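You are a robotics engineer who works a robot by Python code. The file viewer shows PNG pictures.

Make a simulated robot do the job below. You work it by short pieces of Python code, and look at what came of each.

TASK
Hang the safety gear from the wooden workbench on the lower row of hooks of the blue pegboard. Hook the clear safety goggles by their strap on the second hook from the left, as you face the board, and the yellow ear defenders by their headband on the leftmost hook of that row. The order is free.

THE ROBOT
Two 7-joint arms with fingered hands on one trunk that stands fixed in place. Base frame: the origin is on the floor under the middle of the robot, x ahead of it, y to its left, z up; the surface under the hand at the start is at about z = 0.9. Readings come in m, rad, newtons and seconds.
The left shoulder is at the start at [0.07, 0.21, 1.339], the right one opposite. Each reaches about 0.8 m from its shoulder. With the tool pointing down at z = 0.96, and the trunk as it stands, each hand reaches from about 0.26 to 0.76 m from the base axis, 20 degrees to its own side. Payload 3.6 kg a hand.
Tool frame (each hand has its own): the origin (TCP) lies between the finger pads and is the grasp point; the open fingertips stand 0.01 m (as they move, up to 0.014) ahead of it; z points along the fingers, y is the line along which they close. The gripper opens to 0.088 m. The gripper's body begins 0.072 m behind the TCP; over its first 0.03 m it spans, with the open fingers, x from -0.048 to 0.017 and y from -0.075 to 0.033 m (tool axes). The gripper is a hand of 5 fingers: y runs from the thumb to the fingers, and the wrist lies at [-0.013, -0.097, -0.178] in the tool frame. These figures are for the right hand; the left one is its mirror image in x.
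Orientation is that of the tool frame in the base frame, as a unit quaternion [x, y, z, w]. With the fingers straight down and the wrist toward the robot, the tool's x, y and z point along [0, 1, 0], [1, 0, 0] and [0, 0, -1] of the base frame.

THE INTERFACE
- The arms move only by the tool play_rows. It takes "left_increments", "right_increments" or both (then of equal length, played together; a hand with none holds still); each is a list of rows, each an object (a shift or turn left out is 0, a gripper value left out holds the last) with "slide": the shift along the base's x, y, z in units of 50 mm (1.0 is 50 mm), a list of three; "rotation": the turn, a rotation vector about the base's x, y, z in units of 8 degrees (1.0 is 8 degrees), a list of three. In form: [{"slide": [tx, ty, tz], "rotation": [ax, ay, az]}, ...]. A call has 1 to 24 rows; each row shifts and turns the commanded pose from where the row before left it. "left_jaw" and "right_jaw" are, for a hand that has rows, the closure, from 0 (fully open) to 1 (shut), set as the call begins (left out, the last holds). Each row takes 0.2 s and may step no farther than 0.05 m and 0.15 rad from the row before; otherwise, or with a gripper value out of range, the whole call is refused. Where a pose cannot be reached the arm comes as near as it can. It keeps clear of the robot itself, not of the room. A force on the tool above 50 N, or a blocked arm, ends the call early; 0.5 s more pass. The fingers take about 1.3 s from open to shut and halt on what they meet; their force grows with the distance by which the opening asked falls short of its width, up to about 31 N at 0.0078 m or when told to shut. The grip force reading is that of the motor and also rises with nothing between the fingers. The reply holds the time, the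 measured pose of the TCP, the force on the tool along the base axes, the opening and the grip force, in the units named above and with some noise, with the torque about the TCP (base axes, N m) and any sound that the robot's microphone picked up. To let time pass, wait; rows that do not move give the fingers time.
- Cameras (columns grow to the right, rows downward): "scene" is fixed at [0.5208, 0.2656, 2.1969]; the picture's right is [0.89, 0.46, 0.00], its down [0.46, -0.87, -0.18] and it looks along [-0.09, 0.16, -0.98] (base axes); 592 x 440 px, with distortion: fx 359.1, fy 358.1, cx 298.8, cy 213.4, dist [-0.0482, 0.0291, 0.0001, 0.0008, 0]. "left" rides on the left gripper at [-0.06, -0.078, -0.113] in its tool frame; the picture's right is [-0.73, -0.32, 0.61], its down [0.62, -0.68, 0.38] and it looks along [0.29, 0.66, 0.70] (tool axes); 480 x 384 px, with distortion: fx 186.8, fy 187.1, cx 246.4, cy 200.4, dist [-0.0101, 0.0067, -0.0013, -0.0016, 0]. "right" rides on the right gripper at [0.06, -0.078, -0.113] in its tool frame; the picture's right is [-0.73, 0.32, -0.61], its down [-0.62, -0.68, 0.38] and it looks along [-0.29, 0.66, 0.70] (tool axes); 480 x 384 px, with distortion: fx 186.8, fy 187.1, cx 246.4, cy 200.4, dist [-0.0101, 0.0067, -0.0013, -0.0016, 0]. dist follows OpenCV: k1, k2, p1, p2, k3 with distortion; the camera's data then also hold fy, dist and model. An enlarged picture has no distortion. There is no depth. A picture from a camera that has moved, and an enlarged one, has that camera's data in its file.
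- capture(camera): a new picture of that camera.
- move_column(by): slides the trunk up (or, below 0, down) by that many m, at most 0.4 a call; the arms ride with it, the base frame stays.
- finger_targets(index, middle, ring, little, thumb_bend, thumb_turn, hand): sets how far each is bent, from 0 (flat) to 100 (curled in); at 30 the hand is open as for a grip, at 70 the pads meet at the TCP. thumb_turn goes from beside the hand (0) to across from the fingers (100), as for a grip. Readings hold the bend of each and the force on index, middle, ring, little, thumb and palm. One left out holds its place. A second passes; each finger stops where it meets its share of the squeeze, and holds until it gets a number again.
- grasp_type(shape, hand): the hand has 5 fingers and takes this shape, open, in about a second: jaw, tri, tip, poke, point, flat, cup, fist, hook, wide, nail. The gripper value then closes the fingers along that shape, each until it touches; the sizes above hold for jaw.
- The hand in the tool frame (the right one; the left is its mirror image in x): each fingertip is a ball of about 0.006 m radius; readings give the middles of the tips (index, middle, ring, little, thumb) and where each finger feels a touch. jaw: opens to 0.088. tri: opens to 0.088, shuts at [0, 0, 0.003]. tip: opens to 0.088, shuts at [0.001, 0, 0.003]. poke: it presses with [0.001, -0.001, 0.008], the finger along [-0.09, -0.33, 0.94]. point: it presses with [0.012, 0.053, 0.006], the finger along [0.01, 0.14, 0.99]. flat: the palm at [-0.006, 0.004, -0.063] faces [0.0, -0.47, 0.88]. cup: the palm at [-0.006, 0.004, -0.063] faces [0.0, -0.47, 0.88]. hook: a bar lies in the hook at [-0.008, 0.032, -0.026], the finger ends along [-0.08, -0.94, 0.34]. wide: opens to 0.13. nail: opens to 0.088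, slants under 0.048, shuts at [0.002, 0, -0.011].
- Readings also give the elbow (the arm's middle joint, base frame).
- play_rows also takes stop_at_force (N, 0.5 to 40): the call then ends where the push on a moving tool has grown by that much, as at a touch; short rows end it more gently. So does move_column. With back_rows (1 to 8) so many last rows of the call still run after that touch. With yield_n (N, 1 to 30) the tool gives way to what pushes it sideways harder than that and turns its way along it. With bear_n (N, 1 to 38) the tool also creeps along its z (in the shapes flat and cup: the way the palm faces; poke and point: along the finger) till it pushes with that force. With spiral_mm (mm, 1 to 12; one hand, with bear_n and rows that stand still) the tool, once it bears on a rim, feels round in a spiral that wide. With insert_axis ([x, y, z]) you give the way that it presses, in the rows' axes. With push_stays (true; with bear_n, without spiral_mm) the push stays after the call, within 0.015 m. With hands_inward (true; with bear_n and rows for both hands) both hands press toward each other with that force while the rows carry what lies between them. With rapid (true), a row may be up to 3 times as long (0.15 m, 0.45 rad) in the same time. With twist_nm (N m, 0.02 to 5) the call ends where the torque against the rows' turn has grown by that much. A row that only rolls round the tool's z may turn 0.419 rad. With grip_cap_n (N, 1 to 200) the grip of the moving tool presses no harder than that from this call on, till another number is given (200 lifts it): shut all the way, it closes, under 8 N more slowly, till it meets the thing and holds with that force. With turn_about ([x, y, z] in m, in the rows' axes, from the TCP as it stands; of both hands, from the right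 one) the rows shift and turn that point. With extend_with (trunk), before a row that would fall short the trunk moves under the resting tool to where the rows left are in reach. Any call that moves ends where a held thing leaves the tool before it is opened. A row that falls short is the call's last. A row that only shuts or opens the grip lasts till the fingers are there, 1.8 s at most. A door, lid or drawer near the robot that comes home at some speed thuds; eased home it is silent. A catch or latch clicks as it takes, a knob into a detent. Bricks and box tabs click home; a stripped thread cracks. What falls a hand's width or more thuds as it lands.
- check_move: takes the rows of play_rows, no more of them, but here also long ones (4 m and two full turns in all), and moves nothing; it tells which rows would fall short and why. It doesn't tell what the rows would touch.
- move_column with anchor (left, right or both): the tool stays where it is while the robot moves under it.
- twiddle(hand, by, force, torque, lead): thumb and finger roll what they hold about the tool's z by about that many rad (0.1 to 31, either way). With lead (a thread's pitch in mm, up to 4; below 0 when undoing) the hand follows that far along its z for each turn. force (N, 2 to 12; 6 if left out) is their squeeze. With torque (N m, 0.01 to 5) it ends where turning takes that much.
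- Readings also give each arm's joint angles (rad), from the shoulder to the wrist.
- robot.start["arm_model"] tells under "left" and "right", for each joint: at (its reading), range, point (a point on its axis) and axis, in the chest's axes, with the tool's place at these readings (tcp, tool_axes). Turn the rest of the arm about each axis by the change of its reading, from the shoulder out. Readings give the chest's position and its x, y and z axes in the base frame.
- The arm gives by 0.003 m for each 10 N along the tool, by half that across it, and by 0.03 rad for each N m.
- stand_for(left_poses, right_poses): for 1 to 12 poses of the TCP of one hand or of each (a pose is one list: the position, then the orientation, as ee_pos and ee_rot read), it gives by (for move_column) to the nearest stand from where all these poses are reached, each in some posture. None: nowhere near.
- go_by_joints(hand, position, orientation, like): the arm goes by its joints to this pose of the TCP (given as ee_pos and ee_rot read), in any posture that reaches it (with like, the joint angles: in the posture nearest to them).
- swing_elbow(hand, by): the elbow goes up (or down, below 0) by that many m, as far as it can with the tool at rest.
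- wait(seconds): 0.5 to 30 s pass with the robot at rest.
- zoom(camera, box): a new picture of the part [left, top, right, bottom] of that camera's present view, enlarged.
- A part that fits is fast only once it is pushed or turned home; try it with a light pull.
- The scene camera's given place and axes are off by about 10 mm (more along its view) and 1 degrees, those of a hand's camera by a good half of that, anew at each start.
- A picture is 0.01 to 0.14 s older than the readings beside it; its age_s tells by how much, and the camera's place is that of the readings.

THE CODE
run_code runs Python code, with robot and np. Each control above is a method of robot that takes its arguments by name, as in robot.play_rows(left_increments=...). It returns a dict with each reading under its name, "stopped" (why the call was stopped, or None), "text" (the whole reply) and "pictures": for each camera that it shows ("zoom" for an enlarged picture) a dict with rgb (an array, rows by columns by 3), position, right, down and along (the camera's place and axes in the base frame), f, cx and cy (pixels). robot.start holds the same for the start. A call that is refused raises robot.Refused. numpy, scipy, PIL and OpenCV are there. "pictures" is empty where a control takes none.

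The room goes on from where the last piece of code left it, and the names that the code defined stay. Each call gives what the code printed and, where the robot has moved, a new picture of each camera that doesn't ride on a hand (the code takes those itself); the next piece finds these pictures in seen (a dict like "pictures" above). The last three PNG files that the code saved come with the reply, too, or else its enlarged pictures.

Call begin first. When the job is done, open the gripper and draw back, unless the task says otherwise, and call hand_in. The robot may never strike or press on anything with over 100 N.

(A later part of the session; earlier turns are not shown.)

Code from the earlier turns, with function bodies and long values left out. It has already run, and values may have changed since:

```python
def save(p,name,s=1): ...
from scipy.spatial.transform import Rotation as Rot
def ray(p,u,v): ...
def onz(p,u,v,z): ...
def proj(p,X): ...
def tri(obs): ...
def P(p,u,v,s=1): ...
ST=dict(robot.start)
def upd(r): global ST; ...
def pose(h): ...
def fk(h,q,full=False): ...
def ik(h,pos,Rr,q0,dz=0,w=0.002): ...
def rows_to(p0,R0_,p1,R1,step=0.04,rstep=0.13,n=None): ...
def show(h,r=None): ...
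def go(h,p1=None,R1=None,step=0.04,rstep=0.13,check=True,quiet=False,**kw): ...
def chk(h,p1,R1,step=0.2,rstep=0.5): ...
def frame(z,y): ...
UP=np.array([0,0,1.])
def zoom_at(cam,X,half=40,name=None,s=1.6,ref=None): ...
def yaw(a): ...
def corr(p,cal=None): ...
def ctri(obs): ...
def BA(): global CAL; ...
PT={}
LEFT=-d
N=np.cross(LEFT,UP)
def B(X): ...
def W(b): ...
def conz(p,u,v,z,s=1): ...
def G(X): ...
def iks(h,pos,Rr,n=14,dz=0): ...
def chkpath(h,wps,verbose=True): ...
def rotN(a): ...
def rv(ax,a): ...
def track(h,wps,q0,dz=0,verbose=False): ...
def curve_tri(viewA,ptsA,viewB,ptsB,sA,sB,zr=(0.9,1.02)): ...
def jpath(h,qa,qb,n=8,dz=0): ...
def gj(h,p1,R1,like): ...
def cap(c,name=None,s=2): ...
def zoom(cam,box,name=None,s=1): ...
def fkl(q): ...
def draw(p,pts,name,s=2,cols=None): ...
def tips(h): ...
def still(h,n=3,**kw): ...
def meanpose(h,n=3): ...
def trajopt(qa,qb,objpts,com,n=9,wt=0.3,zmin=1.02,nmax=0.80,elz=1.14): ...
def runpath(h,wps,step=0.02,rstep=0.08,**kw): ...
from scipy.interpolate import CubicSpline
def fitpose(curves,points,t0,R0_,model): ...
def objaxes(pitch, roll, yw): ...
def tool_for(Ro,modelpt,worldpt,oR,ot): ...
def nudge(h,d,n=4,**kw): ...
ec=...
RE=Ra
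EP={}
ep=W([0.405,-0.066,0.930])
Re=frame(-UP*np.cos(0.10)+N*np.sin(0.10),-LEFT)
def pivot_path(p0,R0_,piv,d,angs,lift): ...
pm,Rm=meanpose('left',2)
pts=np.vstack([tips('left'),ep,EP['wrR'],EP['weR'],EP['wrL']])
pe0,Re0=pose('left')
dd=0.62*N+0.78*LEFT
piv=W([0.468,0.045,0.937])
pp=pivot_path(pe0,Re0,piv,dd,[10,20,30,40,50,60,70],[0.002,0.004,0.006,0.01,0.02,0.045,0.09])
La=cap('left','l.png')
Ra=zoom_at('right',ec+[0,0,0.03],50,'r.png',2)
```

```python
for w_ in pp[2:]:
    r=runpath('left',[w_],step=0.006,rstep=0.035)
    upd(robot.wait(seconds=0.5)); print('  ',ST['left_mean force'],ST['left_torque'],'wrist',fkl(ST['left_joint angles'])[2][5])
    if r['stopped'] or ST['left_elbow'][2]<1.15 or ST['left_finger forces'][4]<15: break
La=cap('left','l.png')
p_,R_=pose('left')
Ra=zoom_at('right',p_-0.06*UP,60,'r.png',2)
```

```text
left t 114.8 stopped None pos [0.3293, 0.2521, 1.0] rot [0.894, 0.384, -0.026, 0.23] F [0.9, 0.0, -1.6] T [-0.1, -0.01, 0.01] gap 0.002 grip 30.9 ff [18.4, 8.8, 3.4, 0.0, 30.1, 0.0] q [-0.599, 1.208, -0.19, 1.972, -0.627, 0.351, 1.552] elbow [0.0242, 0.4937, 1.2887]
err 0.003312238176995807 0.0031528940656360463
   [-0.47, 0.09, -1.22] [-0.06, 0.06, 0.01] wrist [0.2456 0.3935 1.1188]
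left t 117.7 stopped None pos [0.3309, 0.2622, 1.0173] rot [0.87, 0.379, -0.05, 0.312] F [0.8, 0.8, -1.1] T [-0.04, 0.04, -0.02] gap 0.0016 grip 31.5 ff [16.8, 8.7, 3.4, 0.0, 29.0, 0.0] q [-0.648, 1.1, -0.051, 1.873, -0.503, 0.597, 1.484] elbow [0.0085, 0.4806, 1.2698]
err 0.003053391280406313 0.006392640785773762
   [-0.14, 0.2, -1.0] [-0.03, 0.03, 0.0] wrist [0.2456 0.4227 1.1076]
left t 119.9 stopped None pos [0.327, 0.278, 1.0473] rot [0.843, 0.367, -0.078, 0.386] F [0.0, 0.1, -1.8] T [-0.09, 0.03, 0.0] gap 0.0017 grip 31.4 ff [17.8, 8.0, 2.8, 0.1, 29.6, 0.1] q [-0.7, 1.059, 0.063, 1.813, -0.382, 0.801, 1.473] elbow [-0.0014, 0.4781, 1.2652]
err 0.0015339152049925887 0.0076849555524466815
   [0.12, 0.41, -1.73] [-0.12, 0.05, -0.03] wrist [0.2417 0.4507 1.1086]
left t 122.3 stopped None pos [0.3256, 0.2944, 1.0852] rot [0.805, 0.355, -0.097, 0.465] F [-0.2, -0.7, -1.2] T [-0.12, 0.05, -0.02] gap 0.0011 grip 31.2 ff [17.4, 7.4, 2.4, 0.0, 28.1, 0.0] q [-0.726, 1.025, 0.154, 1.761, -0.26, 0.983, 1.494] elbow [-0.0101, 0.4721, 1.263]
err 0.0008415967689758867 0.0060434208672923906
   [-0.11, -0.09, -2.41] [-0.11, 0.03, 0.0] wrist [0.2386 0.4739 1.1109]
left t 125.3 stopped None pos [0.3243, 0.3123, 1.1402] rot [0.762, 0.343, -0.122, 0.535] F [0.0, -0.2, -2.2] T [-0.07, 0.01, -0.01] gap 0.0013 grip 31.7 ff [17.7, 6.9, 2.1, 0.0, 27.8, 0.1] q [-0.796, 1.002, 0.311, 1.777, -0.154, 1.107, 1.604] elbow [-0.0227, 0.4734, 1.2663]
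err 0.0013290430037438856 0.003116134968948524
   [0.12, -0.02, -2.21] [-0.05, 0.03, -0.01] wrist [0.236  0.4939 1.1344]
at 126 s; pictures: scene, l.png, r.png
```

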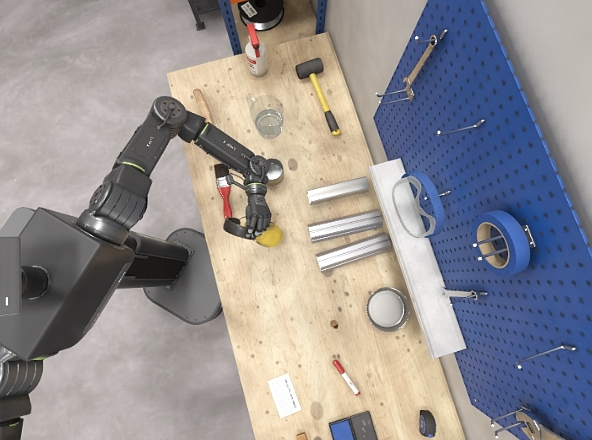

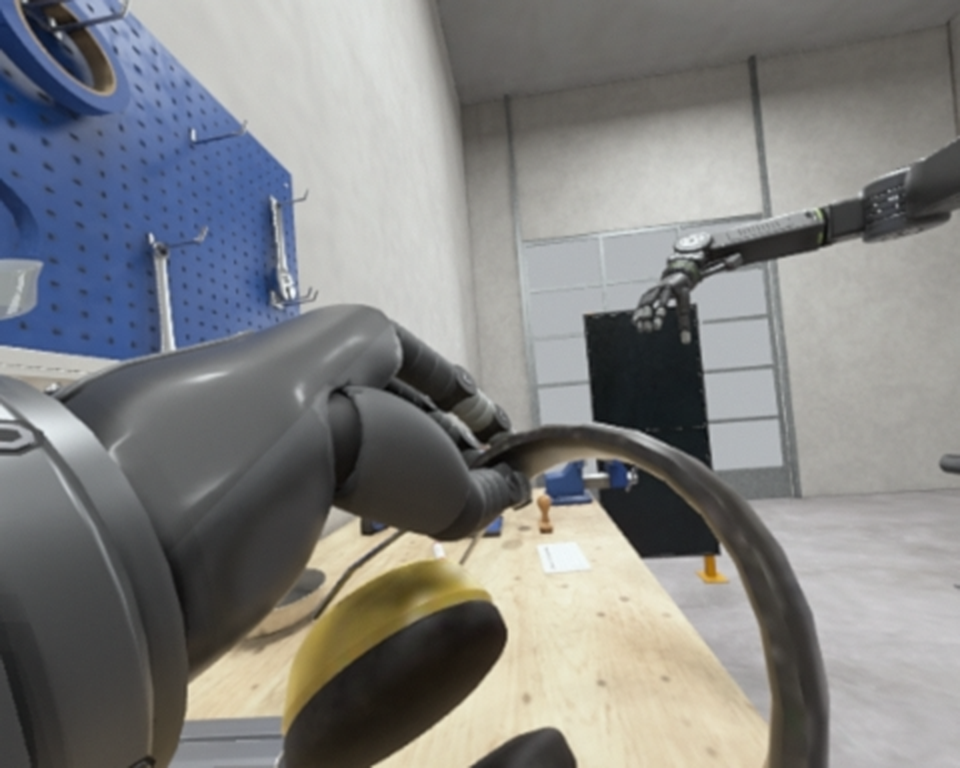

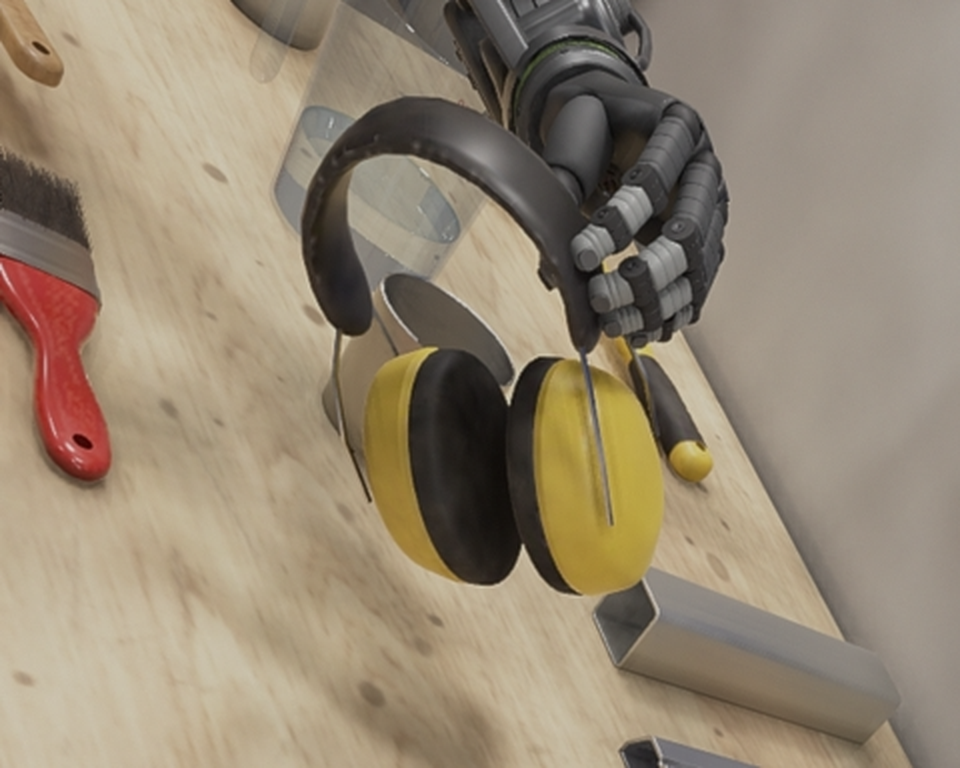

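```python
def on_l(p,u,v,l,s):
    _,u,v=P(p,u,v,s); o,d=ray(corr(p),u,v); return o+d*(l-o@LEFT)/(d@LEFT)
print('bottom end R',B(on_l(RE,679,632,-0.0683,2)),'top end R',B(on_l(RE,756,471,-0.0683,2)))
print('bottom root L',B(on_l(RE,390,291,0.0398,2)),'top root L',B(on_l(RE,405,213,0.0398,2)))
Sa=zoom_at('scene',p_-0.05*UP,35,'z1.png',1.6)
Lz=zoom('left',[130,200,430,384],'l.png',2)
```

```text
bottom end R [ 0.499  -0.0683  0.9083] top end R [ 0.4872 -0.0683  0.9729]
bottom root L [0.435  0.0398 0.917 ] top root L [0.4277 0.0398 0.9433]
at 126 s; pictures: z1.png, l.png
```

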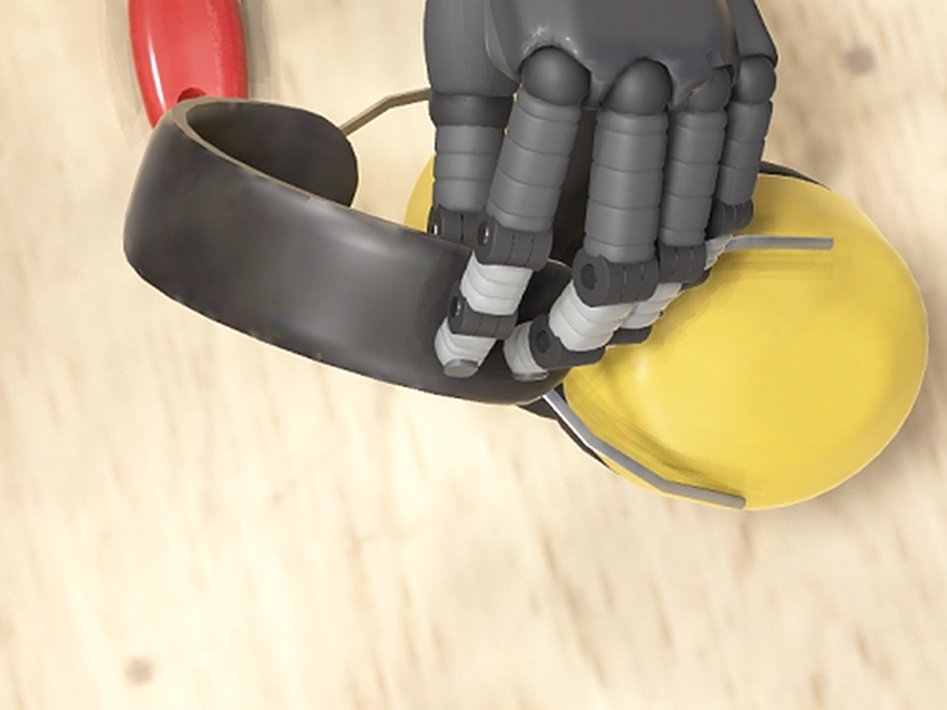

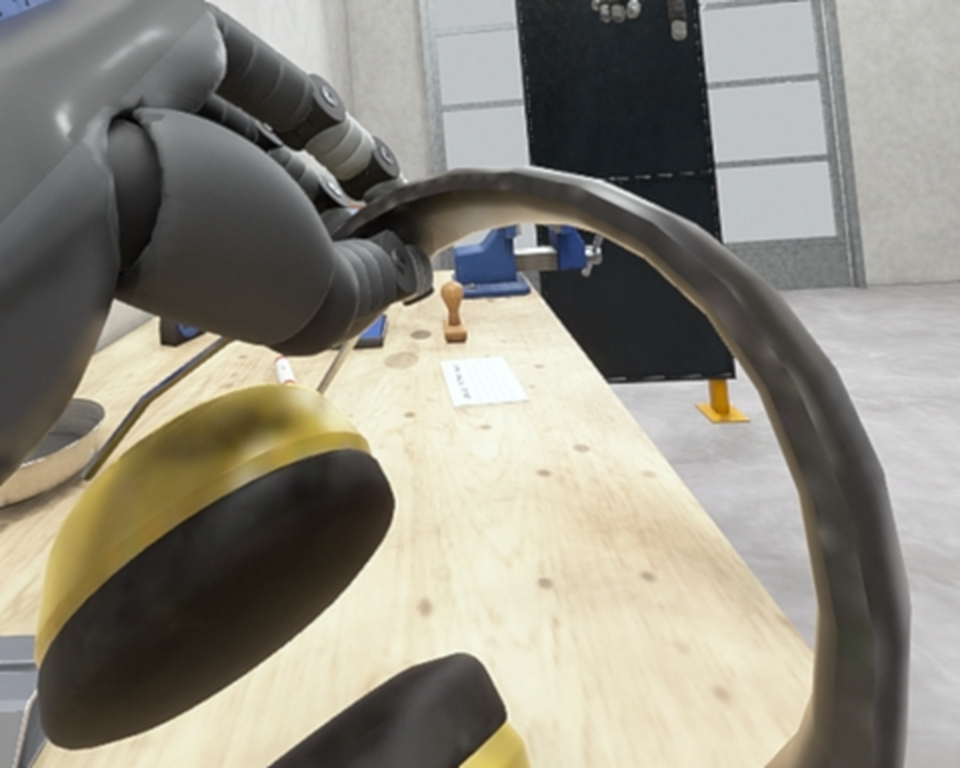

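```python
hb=np.array([(0.0637,0.0525),(0.078,0.0546),(0.094,0.0524),(0.1115,0.045),(0.127,0.029),(0.1325,0.012)])
bc=np.vstack([hb,[[0.1335,0]],hb[::-1]*[1,-1]]); tt=np.r_[0,np.cumsum(np.linalg.norm(np.diff(bc,axis=0),axis=1))]
bc=CubicSpline(tt,bc)(np.linspace(0,tt[-1],121)); bc=np.c_[bc,np.zeros(121)]
EM={'cen':bc,'top':bc+[0,0,0.0175],'bot':bc-[0,0,0.0175]}
K={'eRt':[0,0.0555,0.0328],'eRb':[0,0.0555,-0.0328],'eLt':[0,-0.0555,0.0328],'eLb':[0,-0.0555,-0.0328],'rRt':[0.0637,0.0525,0.0132],'rRb':[0.0637,0.0525,-0.0132],'rLt':[0.0637,-0.0525,0.0132],'rLb':[0.0637,-0.0525,-0.0132]}
K={k:np.array(v) for k,v in K.items()}
tau=np.radians(10.4); ea=-N*np.cos(tau)-UP*np.sin(tau); eu=-N*np.sin(tau)+UP*np.cos(tau); em=np.cross(eu,ea); print(B(em))
Rt0=Rot.from_matrix(np.stack([ea,em,eu],1)); t0_=W([0.4925,-0.0128,0.9405])
eR=Re0.inv()*yaw(15)*Rt0; et=Re0.inv().apply(yaw(15).apply(t0_-pe0))
p_,R_=pose('left')
points=[(Ra,2,K['eRb'],(611,524)),(Ra,2,K['rRb'],(583,351)),(Ra,2,K['eLb'],(370,503)),(Ra,2,K['rLb'],(338,330)),(Ra,2,K['rLt'],(374,305)),
(Sa,1.6,K['eRt'],(832,243)),(Sa,1.6,K['eRb'],(744,503)),(Sa,1.6,K['rRb'],(547,394)),(Sa,1.6,K['rLt'],(341,131)),(Lz,2,K['eRt'],(88,477))]
curves=[(Lz,2,'top',[(500,178),(620,205),(740,285),(830,410),(875,560),(875,700)])]
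te,Reo=fitpose(curves,points,p_+R_.apply(et),R_*eR,EM)
eR=R_.inv()*Reo; et=R_.inv().apply(te-p_)
print('obj axes in tool (a,m,u rows)',eR.as_matrix().T,'origin',et,'apex',et+eR.apply(bc[60]),'tcp in obj',eR.inv().apply(-et))
def edraw(p,name,s):
    p_,R_=pose('left'); draw(p,np.vstack([p_+R_.apply(et+eR.apply(np.vstack([EM['top'][::10],EM['bot'][::10]]+list(K.values())))),PT['h1r_tip'],PT['h1l_tip']]),name,s)
edraw(Ra,'r.png',2); edraw(Sa,'z1.png',1.6); edraw(Lz,'l.png',2)
```

```text
[ 0. -1.  0.]
rms mm 3.2526398490530033
obj axes in tool (a,m,u rows) [[-0.9786  0.1722 -0.1122]
 [ 0.1791  0.9823 -0.0542]
 [ 0.1009 -0.0731 -0.9922]] origin [ 0.0774 -0.0686  0.0141] apex [-0.0532 -0.0456 -0.0008] tcp in obj [0.0892 0.0543 0.0012]
at 126 s; pictures: r.png, z1.png, l.png
```

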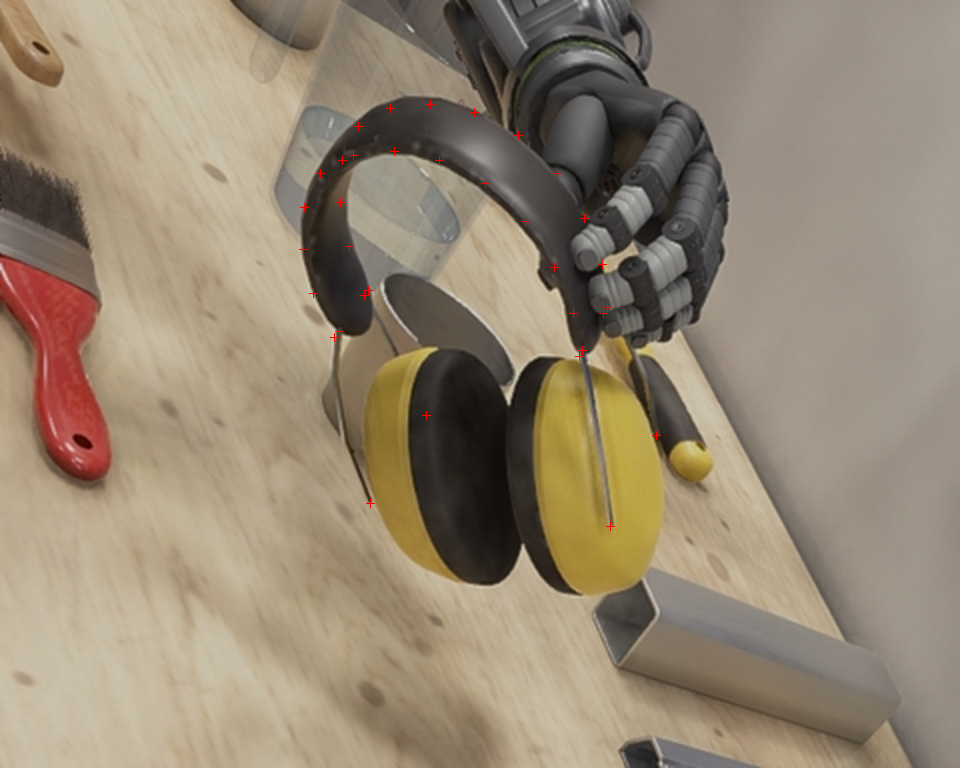

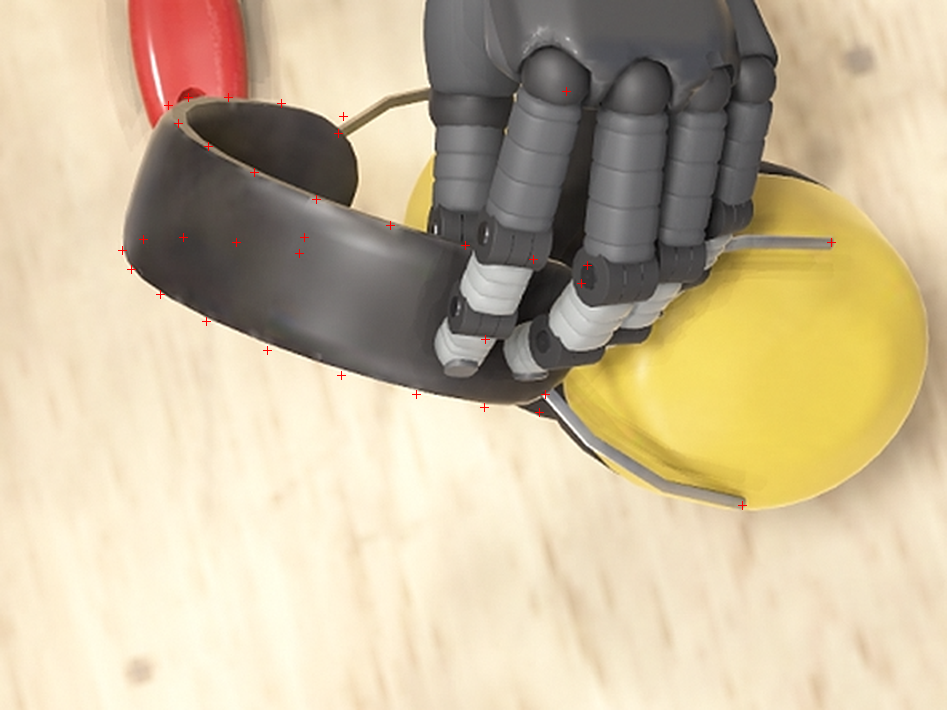

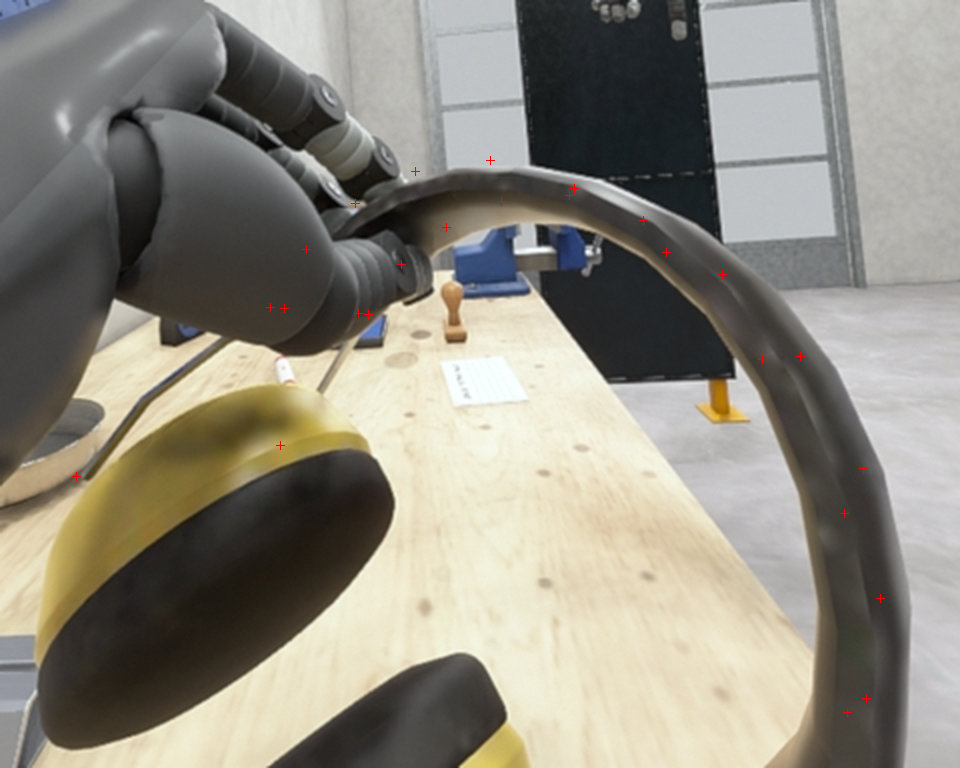

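```python
EM['top']=bc+[0,0,0.0165]; EM['bot']=bc-[0,0,0.0165]
hl1=(B(PT['h1r_tip'])[1]+B(PT['h1l_tip'])[1])/2; print(hl1)
ppre,Rpre=tool_for(objaxes(0,20,0),bc[60],W([0.76,hl1-0.02,1.46]),eR,et); print(B(ppre),Rpre.as_matrix())
qpre,e,er=ik('left',ppre,Rpre,np.array([0.36,0.44,0.75,1.94,-0.75,-0.88,1.76])); print(qpre,e,er,fkl(qpre)[2][3])
objE=et+eR.apply(np.array([[0.137,0,0],[0.08,-0.058,0],[-0.05,0.06,0.04],[-0.05,0.06,-0.04],[-0.05,-0.06,0.04],[-0.05,-0.06,-0.04],[0.09,0.11,0]]))
QE=trajopt(ST['left_joint angles'],qpre,objE,np.array([0.063,-0.066,0.012]),n=7,nmax=0.80,zmin=1.04,elz=1.18,wt=0.5)
wpsE=[(fkl(q)[0],Rot.from_matrix(fkl(q)[1])) for q in QE[1:]]
pa,Ra_=tool_for(objaxes(0,3,0),bc[60],W([0.877,hl1,1.455]),eR,et)
chkpath('left',wpsE+[(pa-0.1*N,Ra_),(pa,Ra_),(pa-0.03*UP,Ra_),(pa-0.03*UP-0.11*N,Ra_)]);
```

```text
0.16743899539786508
[0.7588 0.2136 1.4369] [[-0.4268 -0.5589  0.711 ]
 [ 0.2847  0.6632  0.6922]
 [-0.8584  0.4978 -0.124 ]]
[ 0.2924  0.5889  0.7372  1.9722 -0.5724 -0.98    1.5391] 6.0537267628794096e-06 7.21194976814706e-05 [0.1612 0.3959 1.171 ]
[-0.8   1.    0.31  1.78 -0.15  1.11  1.6 ] B [ 0.447 -0.008  1.142] z [ 0.18 -0.9  -0.4 ] y [ 0.65 -0.19  0.73] g [ 0.55 -0.73  0.4 ] elb [-0.02  0.47  1.27]
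[-0.8   0.8   0.53  1.9  -0.01  0.91  1.73] B [ 0.502 -0.003  1.221] z [ 0.48 -0.86 -0.16] y [0.61 0.2  0.77] g [ 0.62 -0.77  0.16] elb [-0.06  0.44  1.24]
[-0.8   0.68  0.68  1.99  0.02  0.65  1.79] B [0.551 0.021 1.255] z [ 0.71 -0.7  -0.11] y [0.54 0.43 0.73] g [ 0.68 -0.73  0.11] elb [-0.08  0.42  1.22]
[-0.75  0.61  0.8   2.07 -0.01  0.36  1.81] B [0.598 0.047 1.288] z [ 0.87 -0.49 -0.12] y [0.41 0.56 0.72] g [ 0.69 -0.72  0.12] elb [-0.08  0.4   1.21]
[-0.66  0.6   0.87  2.12 -0.06  0.05  1.8 ] B [0.642 0.076 1.321] z [ 0.96 -0.23 -0.13] y [0.26 0.65 0.72] g [ 0.68 -0.72  0.13] elb [-0.06  0.4   1.2 ]
[-0.53  0.63  0.9   2.14 -0.15 -0.26  1.76] B [0.683 0.107 1.355] z [ 0.99  0.04 -0.14] y [0.08 0.68 0.73] g [ 0.67 -0.73  0.14] elb [-0.03  0.41  1.19]
[-0.35  0.68  0.87  2.12 -0.27 -0.56  1.7 ] B [0.718 0.141 1.389] z [ 0.94  0.32 -0.15] y [-0.11  0.67  0.74] g [ 0.66 -0.74  0.15] elb [0.01 0.42 1.18]
[-0.1   0.71  0.8   2.06 -0.42 -0.81  1.61] B [0.743 0.179 1.422] z [ 0.82  0.55 -0.14] y [-0.31  0.63  0.71] g [ 0.69 -0.71  0.14] elb [0.07 0.42 1.18]
[ 0.29  0.59  0.74  1.97 -0.57 -0.98  1.54] B [0.759 0.214 1.437] z [ 0.71  0.69 -0.12] y [-0.56  0.66  0.5 ] g [ 0.86 -0.5   0.12] elb [0.16 0.4  1.17]
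[1, 2, 3, 4, 5, 6, 7, 8, 9, 10, 11, 12] every row is in reach
at 126 s; pictures: scene
```

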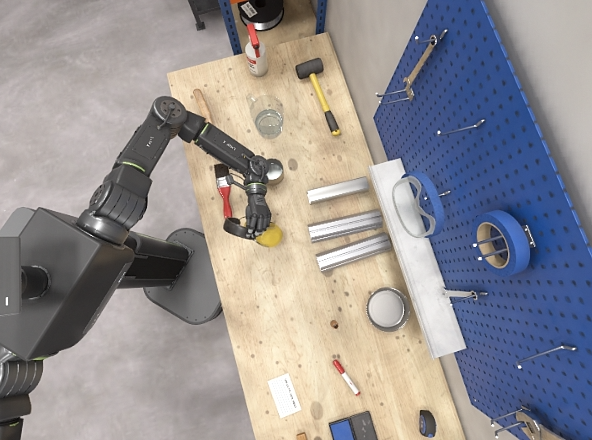

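```python
for i in range(0,len(wpsE),2):
    r=runpath('left',wpsE[i:i+2],step=0.014,rstep=0.055)
    if r['stopped'] or ST['left_elbow'][2]<1.11 or ST['left_finger forces'][4]<15: print('halt'); break
upd(robot.wait(seconds=0.6)); print(ST['left_mean force'])
p_,R_=pose('left'); c=p_+R_.apply(et+eR.apply([0.05,0,0]))
La=cap('left'); edraw(La,'l.png',2)
Ra=zoom_at('right',c+0.04*N,45); edraw(Ra,'r.png',2)
Sa=zoom_at('scene',c+0.06*N+0.03*UP,65); edraw(Sa,'z1.png',1.6)
```

```text
left t 129.3 stopped None pos [0.3756, 0.4035, 1.2567] rot [0.537, 0.519, 0.015, 0.665] F [0.0, -0.6, -2.1] T [-0.01, 0.01, 0.02] gap 0.001 grip 30.8 ff [17.6, 6.7, 2.5, 0.0, 28.0, 0.0] q [-0.855, 0.721, 0.681, 2.004, 0.14, 0.646, 1.682] elbow [-0.0831, 0.4242, 1.2376]
err 0.0015925804573947045 0.008852144099982613
left t 131.8 stopped None pos [0.4008, 0.5075, 1.3214] rot [0.374, 0.653, 0.185, 0.632] F [0.5, 0.2, -1.4] T [-0.01, -0.01, 0.0] gap 0.001 grip 31.3 ff [17.4, 7.0, 2.6, 0.0, 28.2, 0.0] q [-0.668, 0.597, 0.876, 2.136, 0.171, 0.038, 1.569] elbow [-0.0665, 0.401, 1.1979]
err 0.0002639418074441387 0.007400432027692867
left t 134.6 stopped None pos [0.4063, 0.6079, 1.3881] rot [0.198, 0.732, 0.359, 0.544] F [-0.3, -0.1, -1.8] T [-0.02, 0.03, 0.0] gap 0.0009 grip 31.0 ff [18.0, 6.9, 2.0, 0.0, 28.1, 0.0] q [-0.25, 0.593, 0.888, 2.136, -0.11, -0.527, 1.436] elbow [0.0266, 0.402, 1.1593]
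err 0.0020166650442766444 0.008655958208192425
left t 137.7 stopped None pos [0.3896, 0.6856, 1.4357] rot [-0.092, 0.745, 0.402, 0.525] F [0.1, 0.1, -2.3] T [-0.01, 0.0, 0.0] gap 0.0009 grip 30.9 ff [16.7, 7.4, 3.3, 0.0, 27.9, 0.0] q [0.314, 0.557, 0.74, 1.986, -0.588, -0.969, 1.506] elbow [0.17, 0.3887, 1.1691]
err 0.004089912467420622 0.00661974839491636
[0.33, -0.21, -2.73]
at 138 s; pictures: scene, l.png, r.png, z1.png
```

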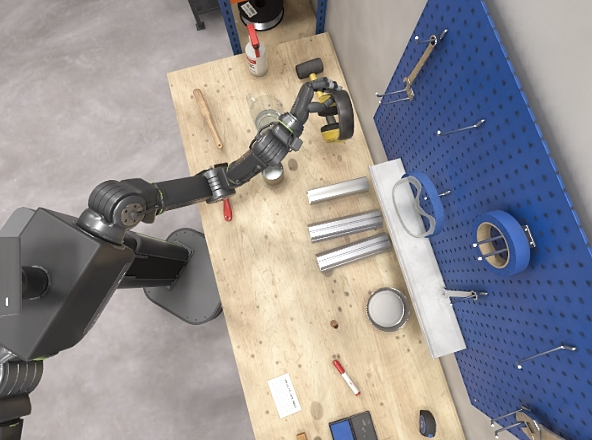

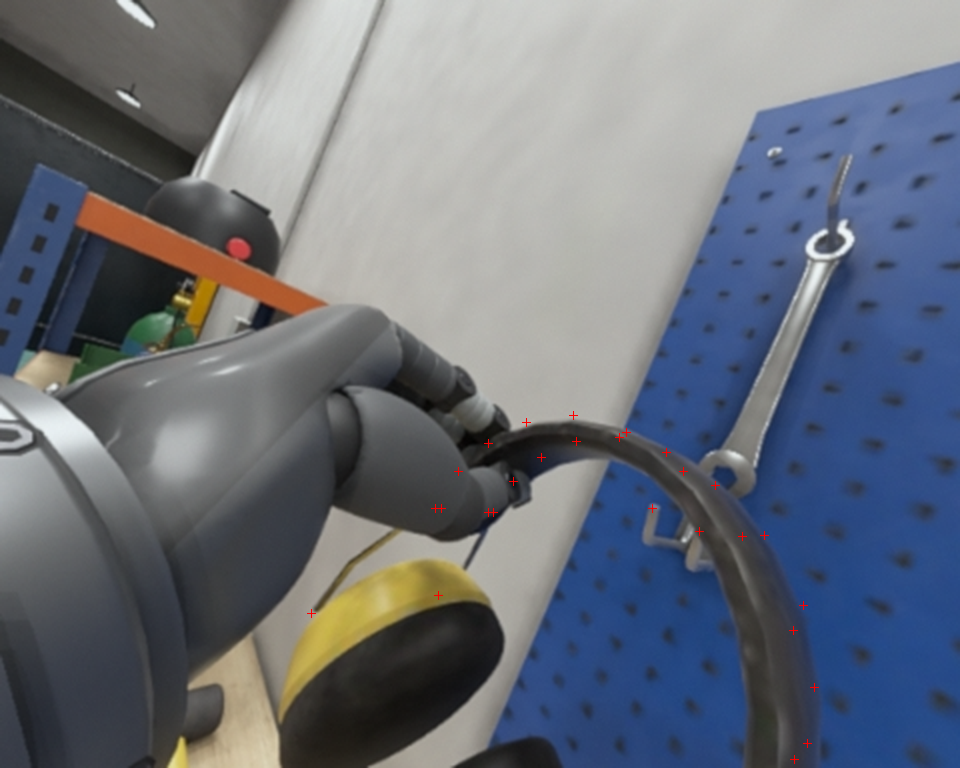

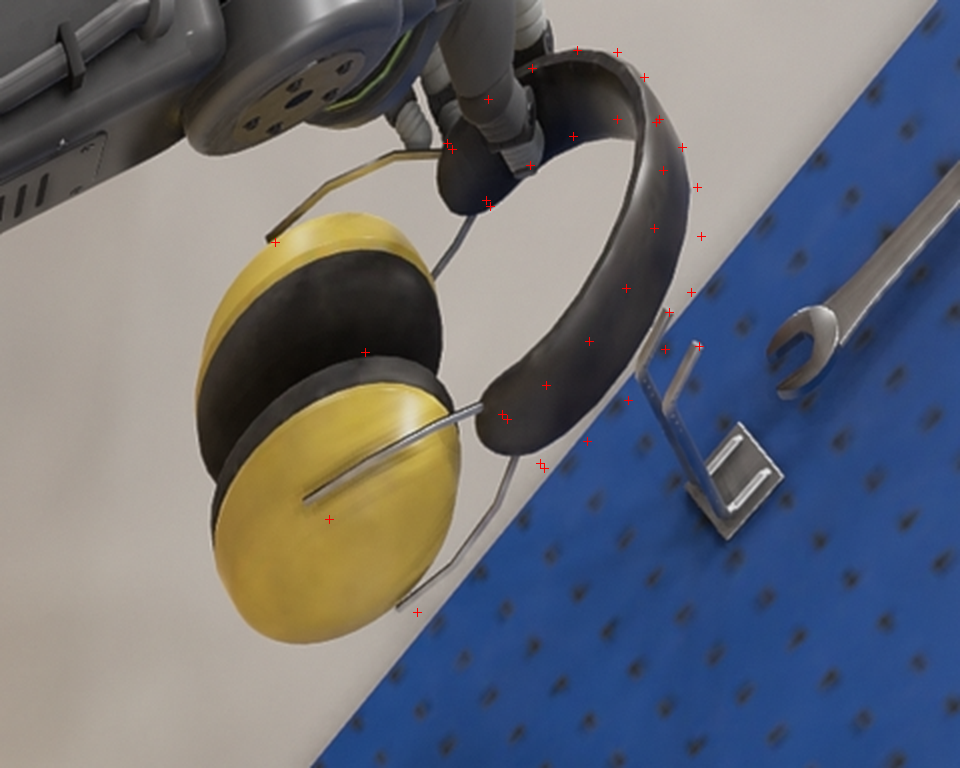

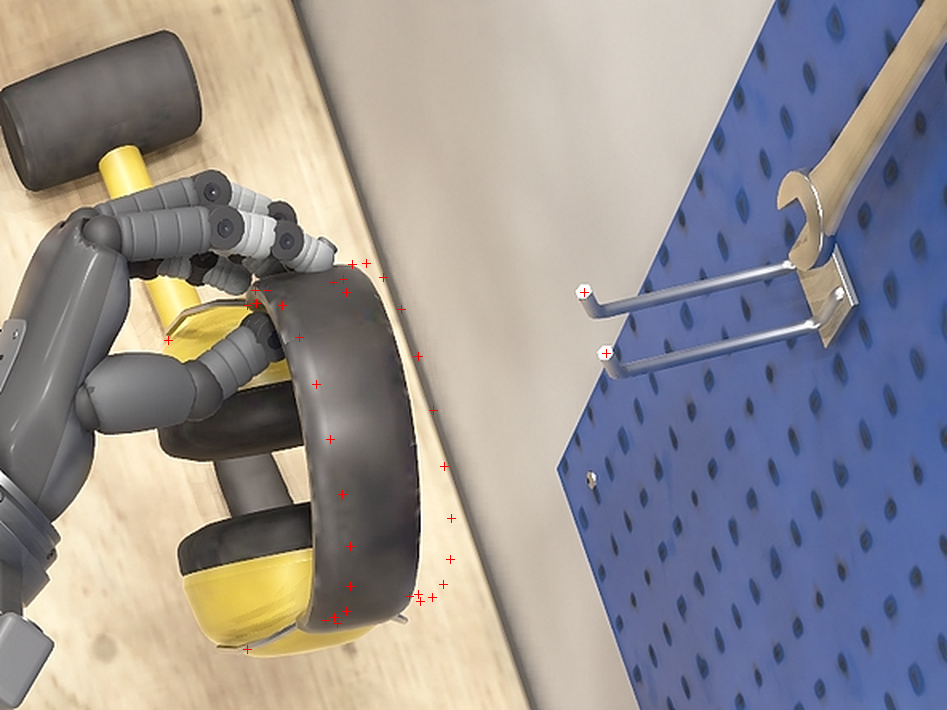

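```python
def efit(points,curves):
    global eR,et
    p_,R_=pose('left')
    te,Reo=fitpose(curves,points,p_+R_.apply(et),R_*eR,EM)
    eR=R_.inv()*Reo; et=R_.inv().apply(te-p_)
    print('axes in B',np.array([B(v) for v in Reo.as_matrix().T]),'apex',B(te+Reo.apply(bc[60])),'origin',B(te),'tcp in obj',eR.inv().apply(-et))
    return te,Reo
points=[(Ra,2,K['eRt'],(269,240)),(Ra,2,K['rRt'],(443,153)),(Ra,2,K['rRb'],(472,214)),(Ra,2,K['eLt'],(305,503)),(Ra,2,K['rLt'],(484,407)),(Ra,2,K['rLb'],(515,455)),(Ra,2,K['eLb'],(398,608)),
(Sa,1.6,K['eRt'],(168,335)),(Sa,1.6,K['eLt'],(218,646)),(Sa,1.6,K['rLt'],(298,627)),(La,2,K['eRt'],(316,613))]
curves=[(Sa,1.6,'top',[(295,375),(308,450),(314,520),(312,590)]),(Sa,1.6,'bot',[(405,360),(416,450),(420,540)])]
te,Reo=efit(points,curves)
p1,Rt=tool_for(objaxes(0,2,0),bc[60],W([0.785,hl1,1.462]),eR,et)
r=chkpath('left',[(p1,Rt),(p1+0.095*N,Rt),(p1+0.095*N-0.04*UP,Rt)])
if 'every row' in r['text']:
    go('left',p1,Rt,step=0.006,rstep=0.025)
    upd(robot.wait(seconds=1.5)); print(ST['left_mean force'],ST['left_torque'],ST['left_finger forces'])
    p_,R_=pose('left'); c=p_+R_.apply(et+eR.apply([0.05,0,0]))
    La=cap('left'); edraw(La,'l.png',2)
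    Ra=zoom_at('right',c+0.04*N,45); edraw(Ra,'r.png',2)
    Sa=zoom_at('scene',c+0.05*N+0.03*UP,60); edraw(Sa,'z1.png',1.6)
```

```text
rms mm 2.4457295208998358
axes in B [[-0.0178 -0.3466  0.9378]
 [ 0.0921  0.9334  0.3467]
 [-0.9956  0.0926  0.0153]] apex [0.7541 0.144  1.4552] origin [0.7565 0.1902 1.33  ] tcp in obj [0.0919 0.0552 0.0004]
[1, 2, 3] every row is in reach
left t 142.3 stopped None pos [0.3962, 0.713, 1.4251] rot [-0.232, 0.714, 0.328, 0.573] F [0.4, -0.1, -2.1] T [0.04, 0.06, 0.01] gap 0.001 grip 31.6 ff [15.8, 7.7, 4.8, 0.0, 28.1, 0.0] q [0.546, 0.501, 0.719, 1.843, -0.714, -1.072, 1.669] elbow [0.2246, 0.3746, 1.1877]
[0.09, -0.03, -2.07] [0.06, 0.08, 0.03] [16.5, 7.5, 4.3, 0.0, 27.8, 0.0]
at 144 s; pictures: scene, l.png, r.png, z1.png
```

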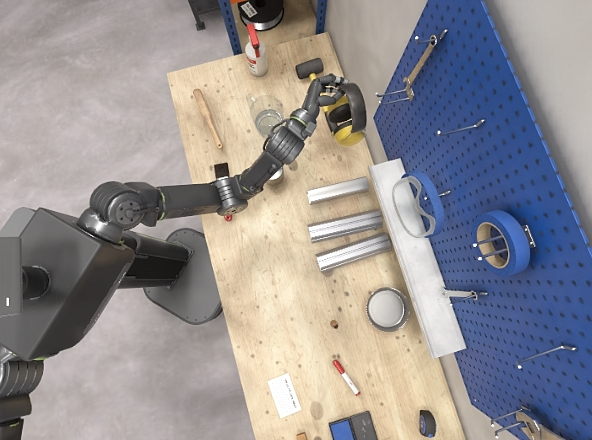

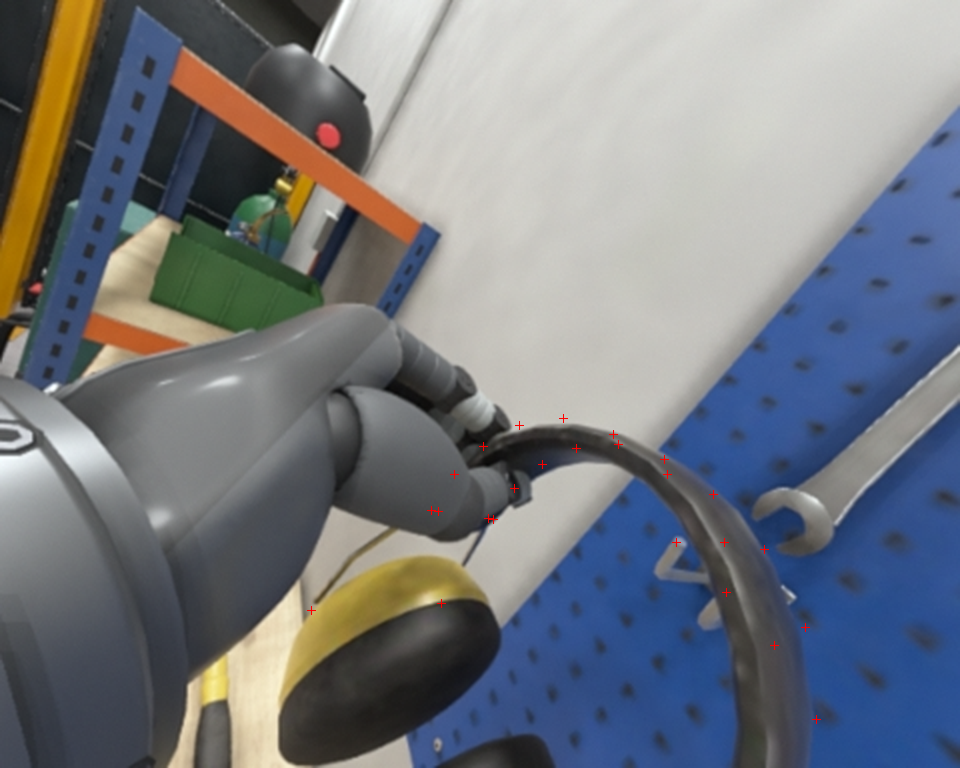

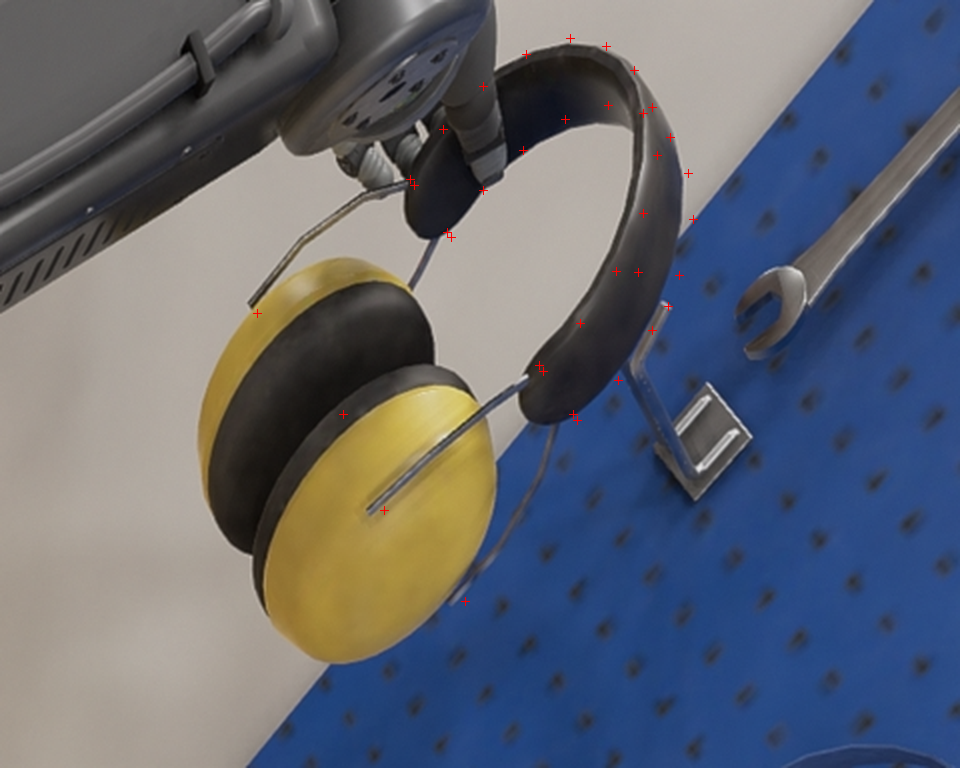

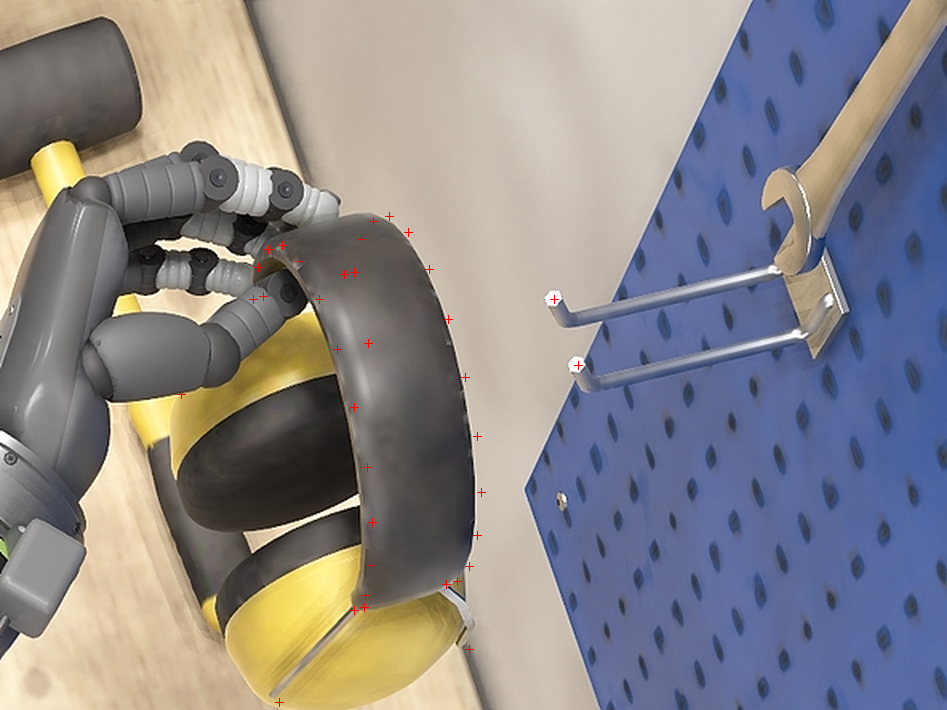

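```python
points=[(Ra,2,K['eRt'],(251,305)),(Ra,2,K['rRt'],(408,186)),(Ra,2,K['rRb'],(436,237)),(Ra,2,K['eLt'],(369,513)),(Ra,2,K['rLt'],(528,378)),(Ra,2,K['rLb'],(554,425)),(Ra,2,K['eLb'],(451,603)),
(Sa,1.6,K['eLt'],(272,695)),(Sa,1.6,K['rLt'],(354,608)),(Sa,1.6,K['rLb'],(444,590)),(Sa,1.6,K['eLb'],(461,645)),(La,2,K['eRt'],(316,603))]
curves=[(Sa,1.6,'top',[(330,345),(350,420),(359,490),(361,550)]),(Sa,1.6,'bot',[(440,310),(461,390),(474,480)])]
te,Reo=efit(points,curves)
# hook tips and spanner as seen by the right camera now
print(ctri([P(Sa,554,299,1.6),P(Ra,665,304,2),P(La,679,541,2)])[0],PT['h1l_tip'],PT['h1r_tip'])
X,e=ctri([P(Ra,739,315,2),P(La,754,517,2),P(Sa,764,208,1.6)]); print('spanner tip',B(X),e)
X,e=ctri([P(Ra,748,355,2),P(La,780,550,2),P(Sa,777,268,1.6)]); print('spanner tip',B(X),e)
```

```text
rms mm 2.3296477251051275
axes in B [[-0.0063 -0.0718  0.9974]
 [ 0.0116  0.9973  0.0719]
 [-0.9999  0.0121 -0.0055]] apex [0.7836 0.1677 1.4613] origin [0.7845 0.1773 1.3281] tcp in obj [0.0931 0.0543 0.0005]
[0.4761 0.7229 1.4374] [0.4702 0.7215 1.4369] [0.4857 0.7061 1.4372]
spanner tip [0.9019 0.1786 1.4582] [0.0004, 0.0004, 0.0002]
spanner tip [0.902  0.1624 1.4531] [0.0011, 0.0013, 0.0004]
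at 144 s; pictures: none, as the robot has not moved
```

```python
p1,Rt=tool_for(objaxes(0,2,0),bc[60],W([0.80,hl1,1.458]),eR,et)
go('left',p1,Rt,step=0.005,rstep=0.02,quiet=True)
p2=p1+0.055*N
go('left',p2,Rt,step=0.005,stop_at_force=3)
pm,Rm=meanpose('left',2); print(B(pm),B(p2),ST['left_mean force'])
p_,R_=pose('left'); c=p_+R_.apply(et+eR.apply([0.05,0,0])); print('apex',B(pm+Rm.apply(et+eR.apply(bc[60]))))
La=cap('left'); edraw(La,'l.png',2)
Ra=zoom_at('right',c+0.02*N,40); edraw(Ra,'r.png',2)
Sa=zoom_at('scene',c+0.02*N+0.05*UP,50); edraw(Sa,'z1.png',1.6)
```

```text
left t 148.1 stopped None pos [0.4481, 0.761, 1.4166] rot [-0.251, 0.711, 0.317, 0.576] F [0.1, 0.0, -1.5] T [0.11, 0.09, 0.0] gap 0.0013 grip 31.0 ff [16.5, 8.0, 3.9, 0.0, 27.5, 0.0] q [0.717, 0.572, 0.639, 1.491, -0.831, -0.962, 1.847] elbow [0.251, 0.392, 1.2298]
[0.855  0.2218 1.4171] [0.8545 0.2231 1.4195] [0.07, -0.18, -2.03]
apex [0.8556 0.1662 1.4555]
at 149 s; pictures: scene, l.png, r.png, z1.png
```

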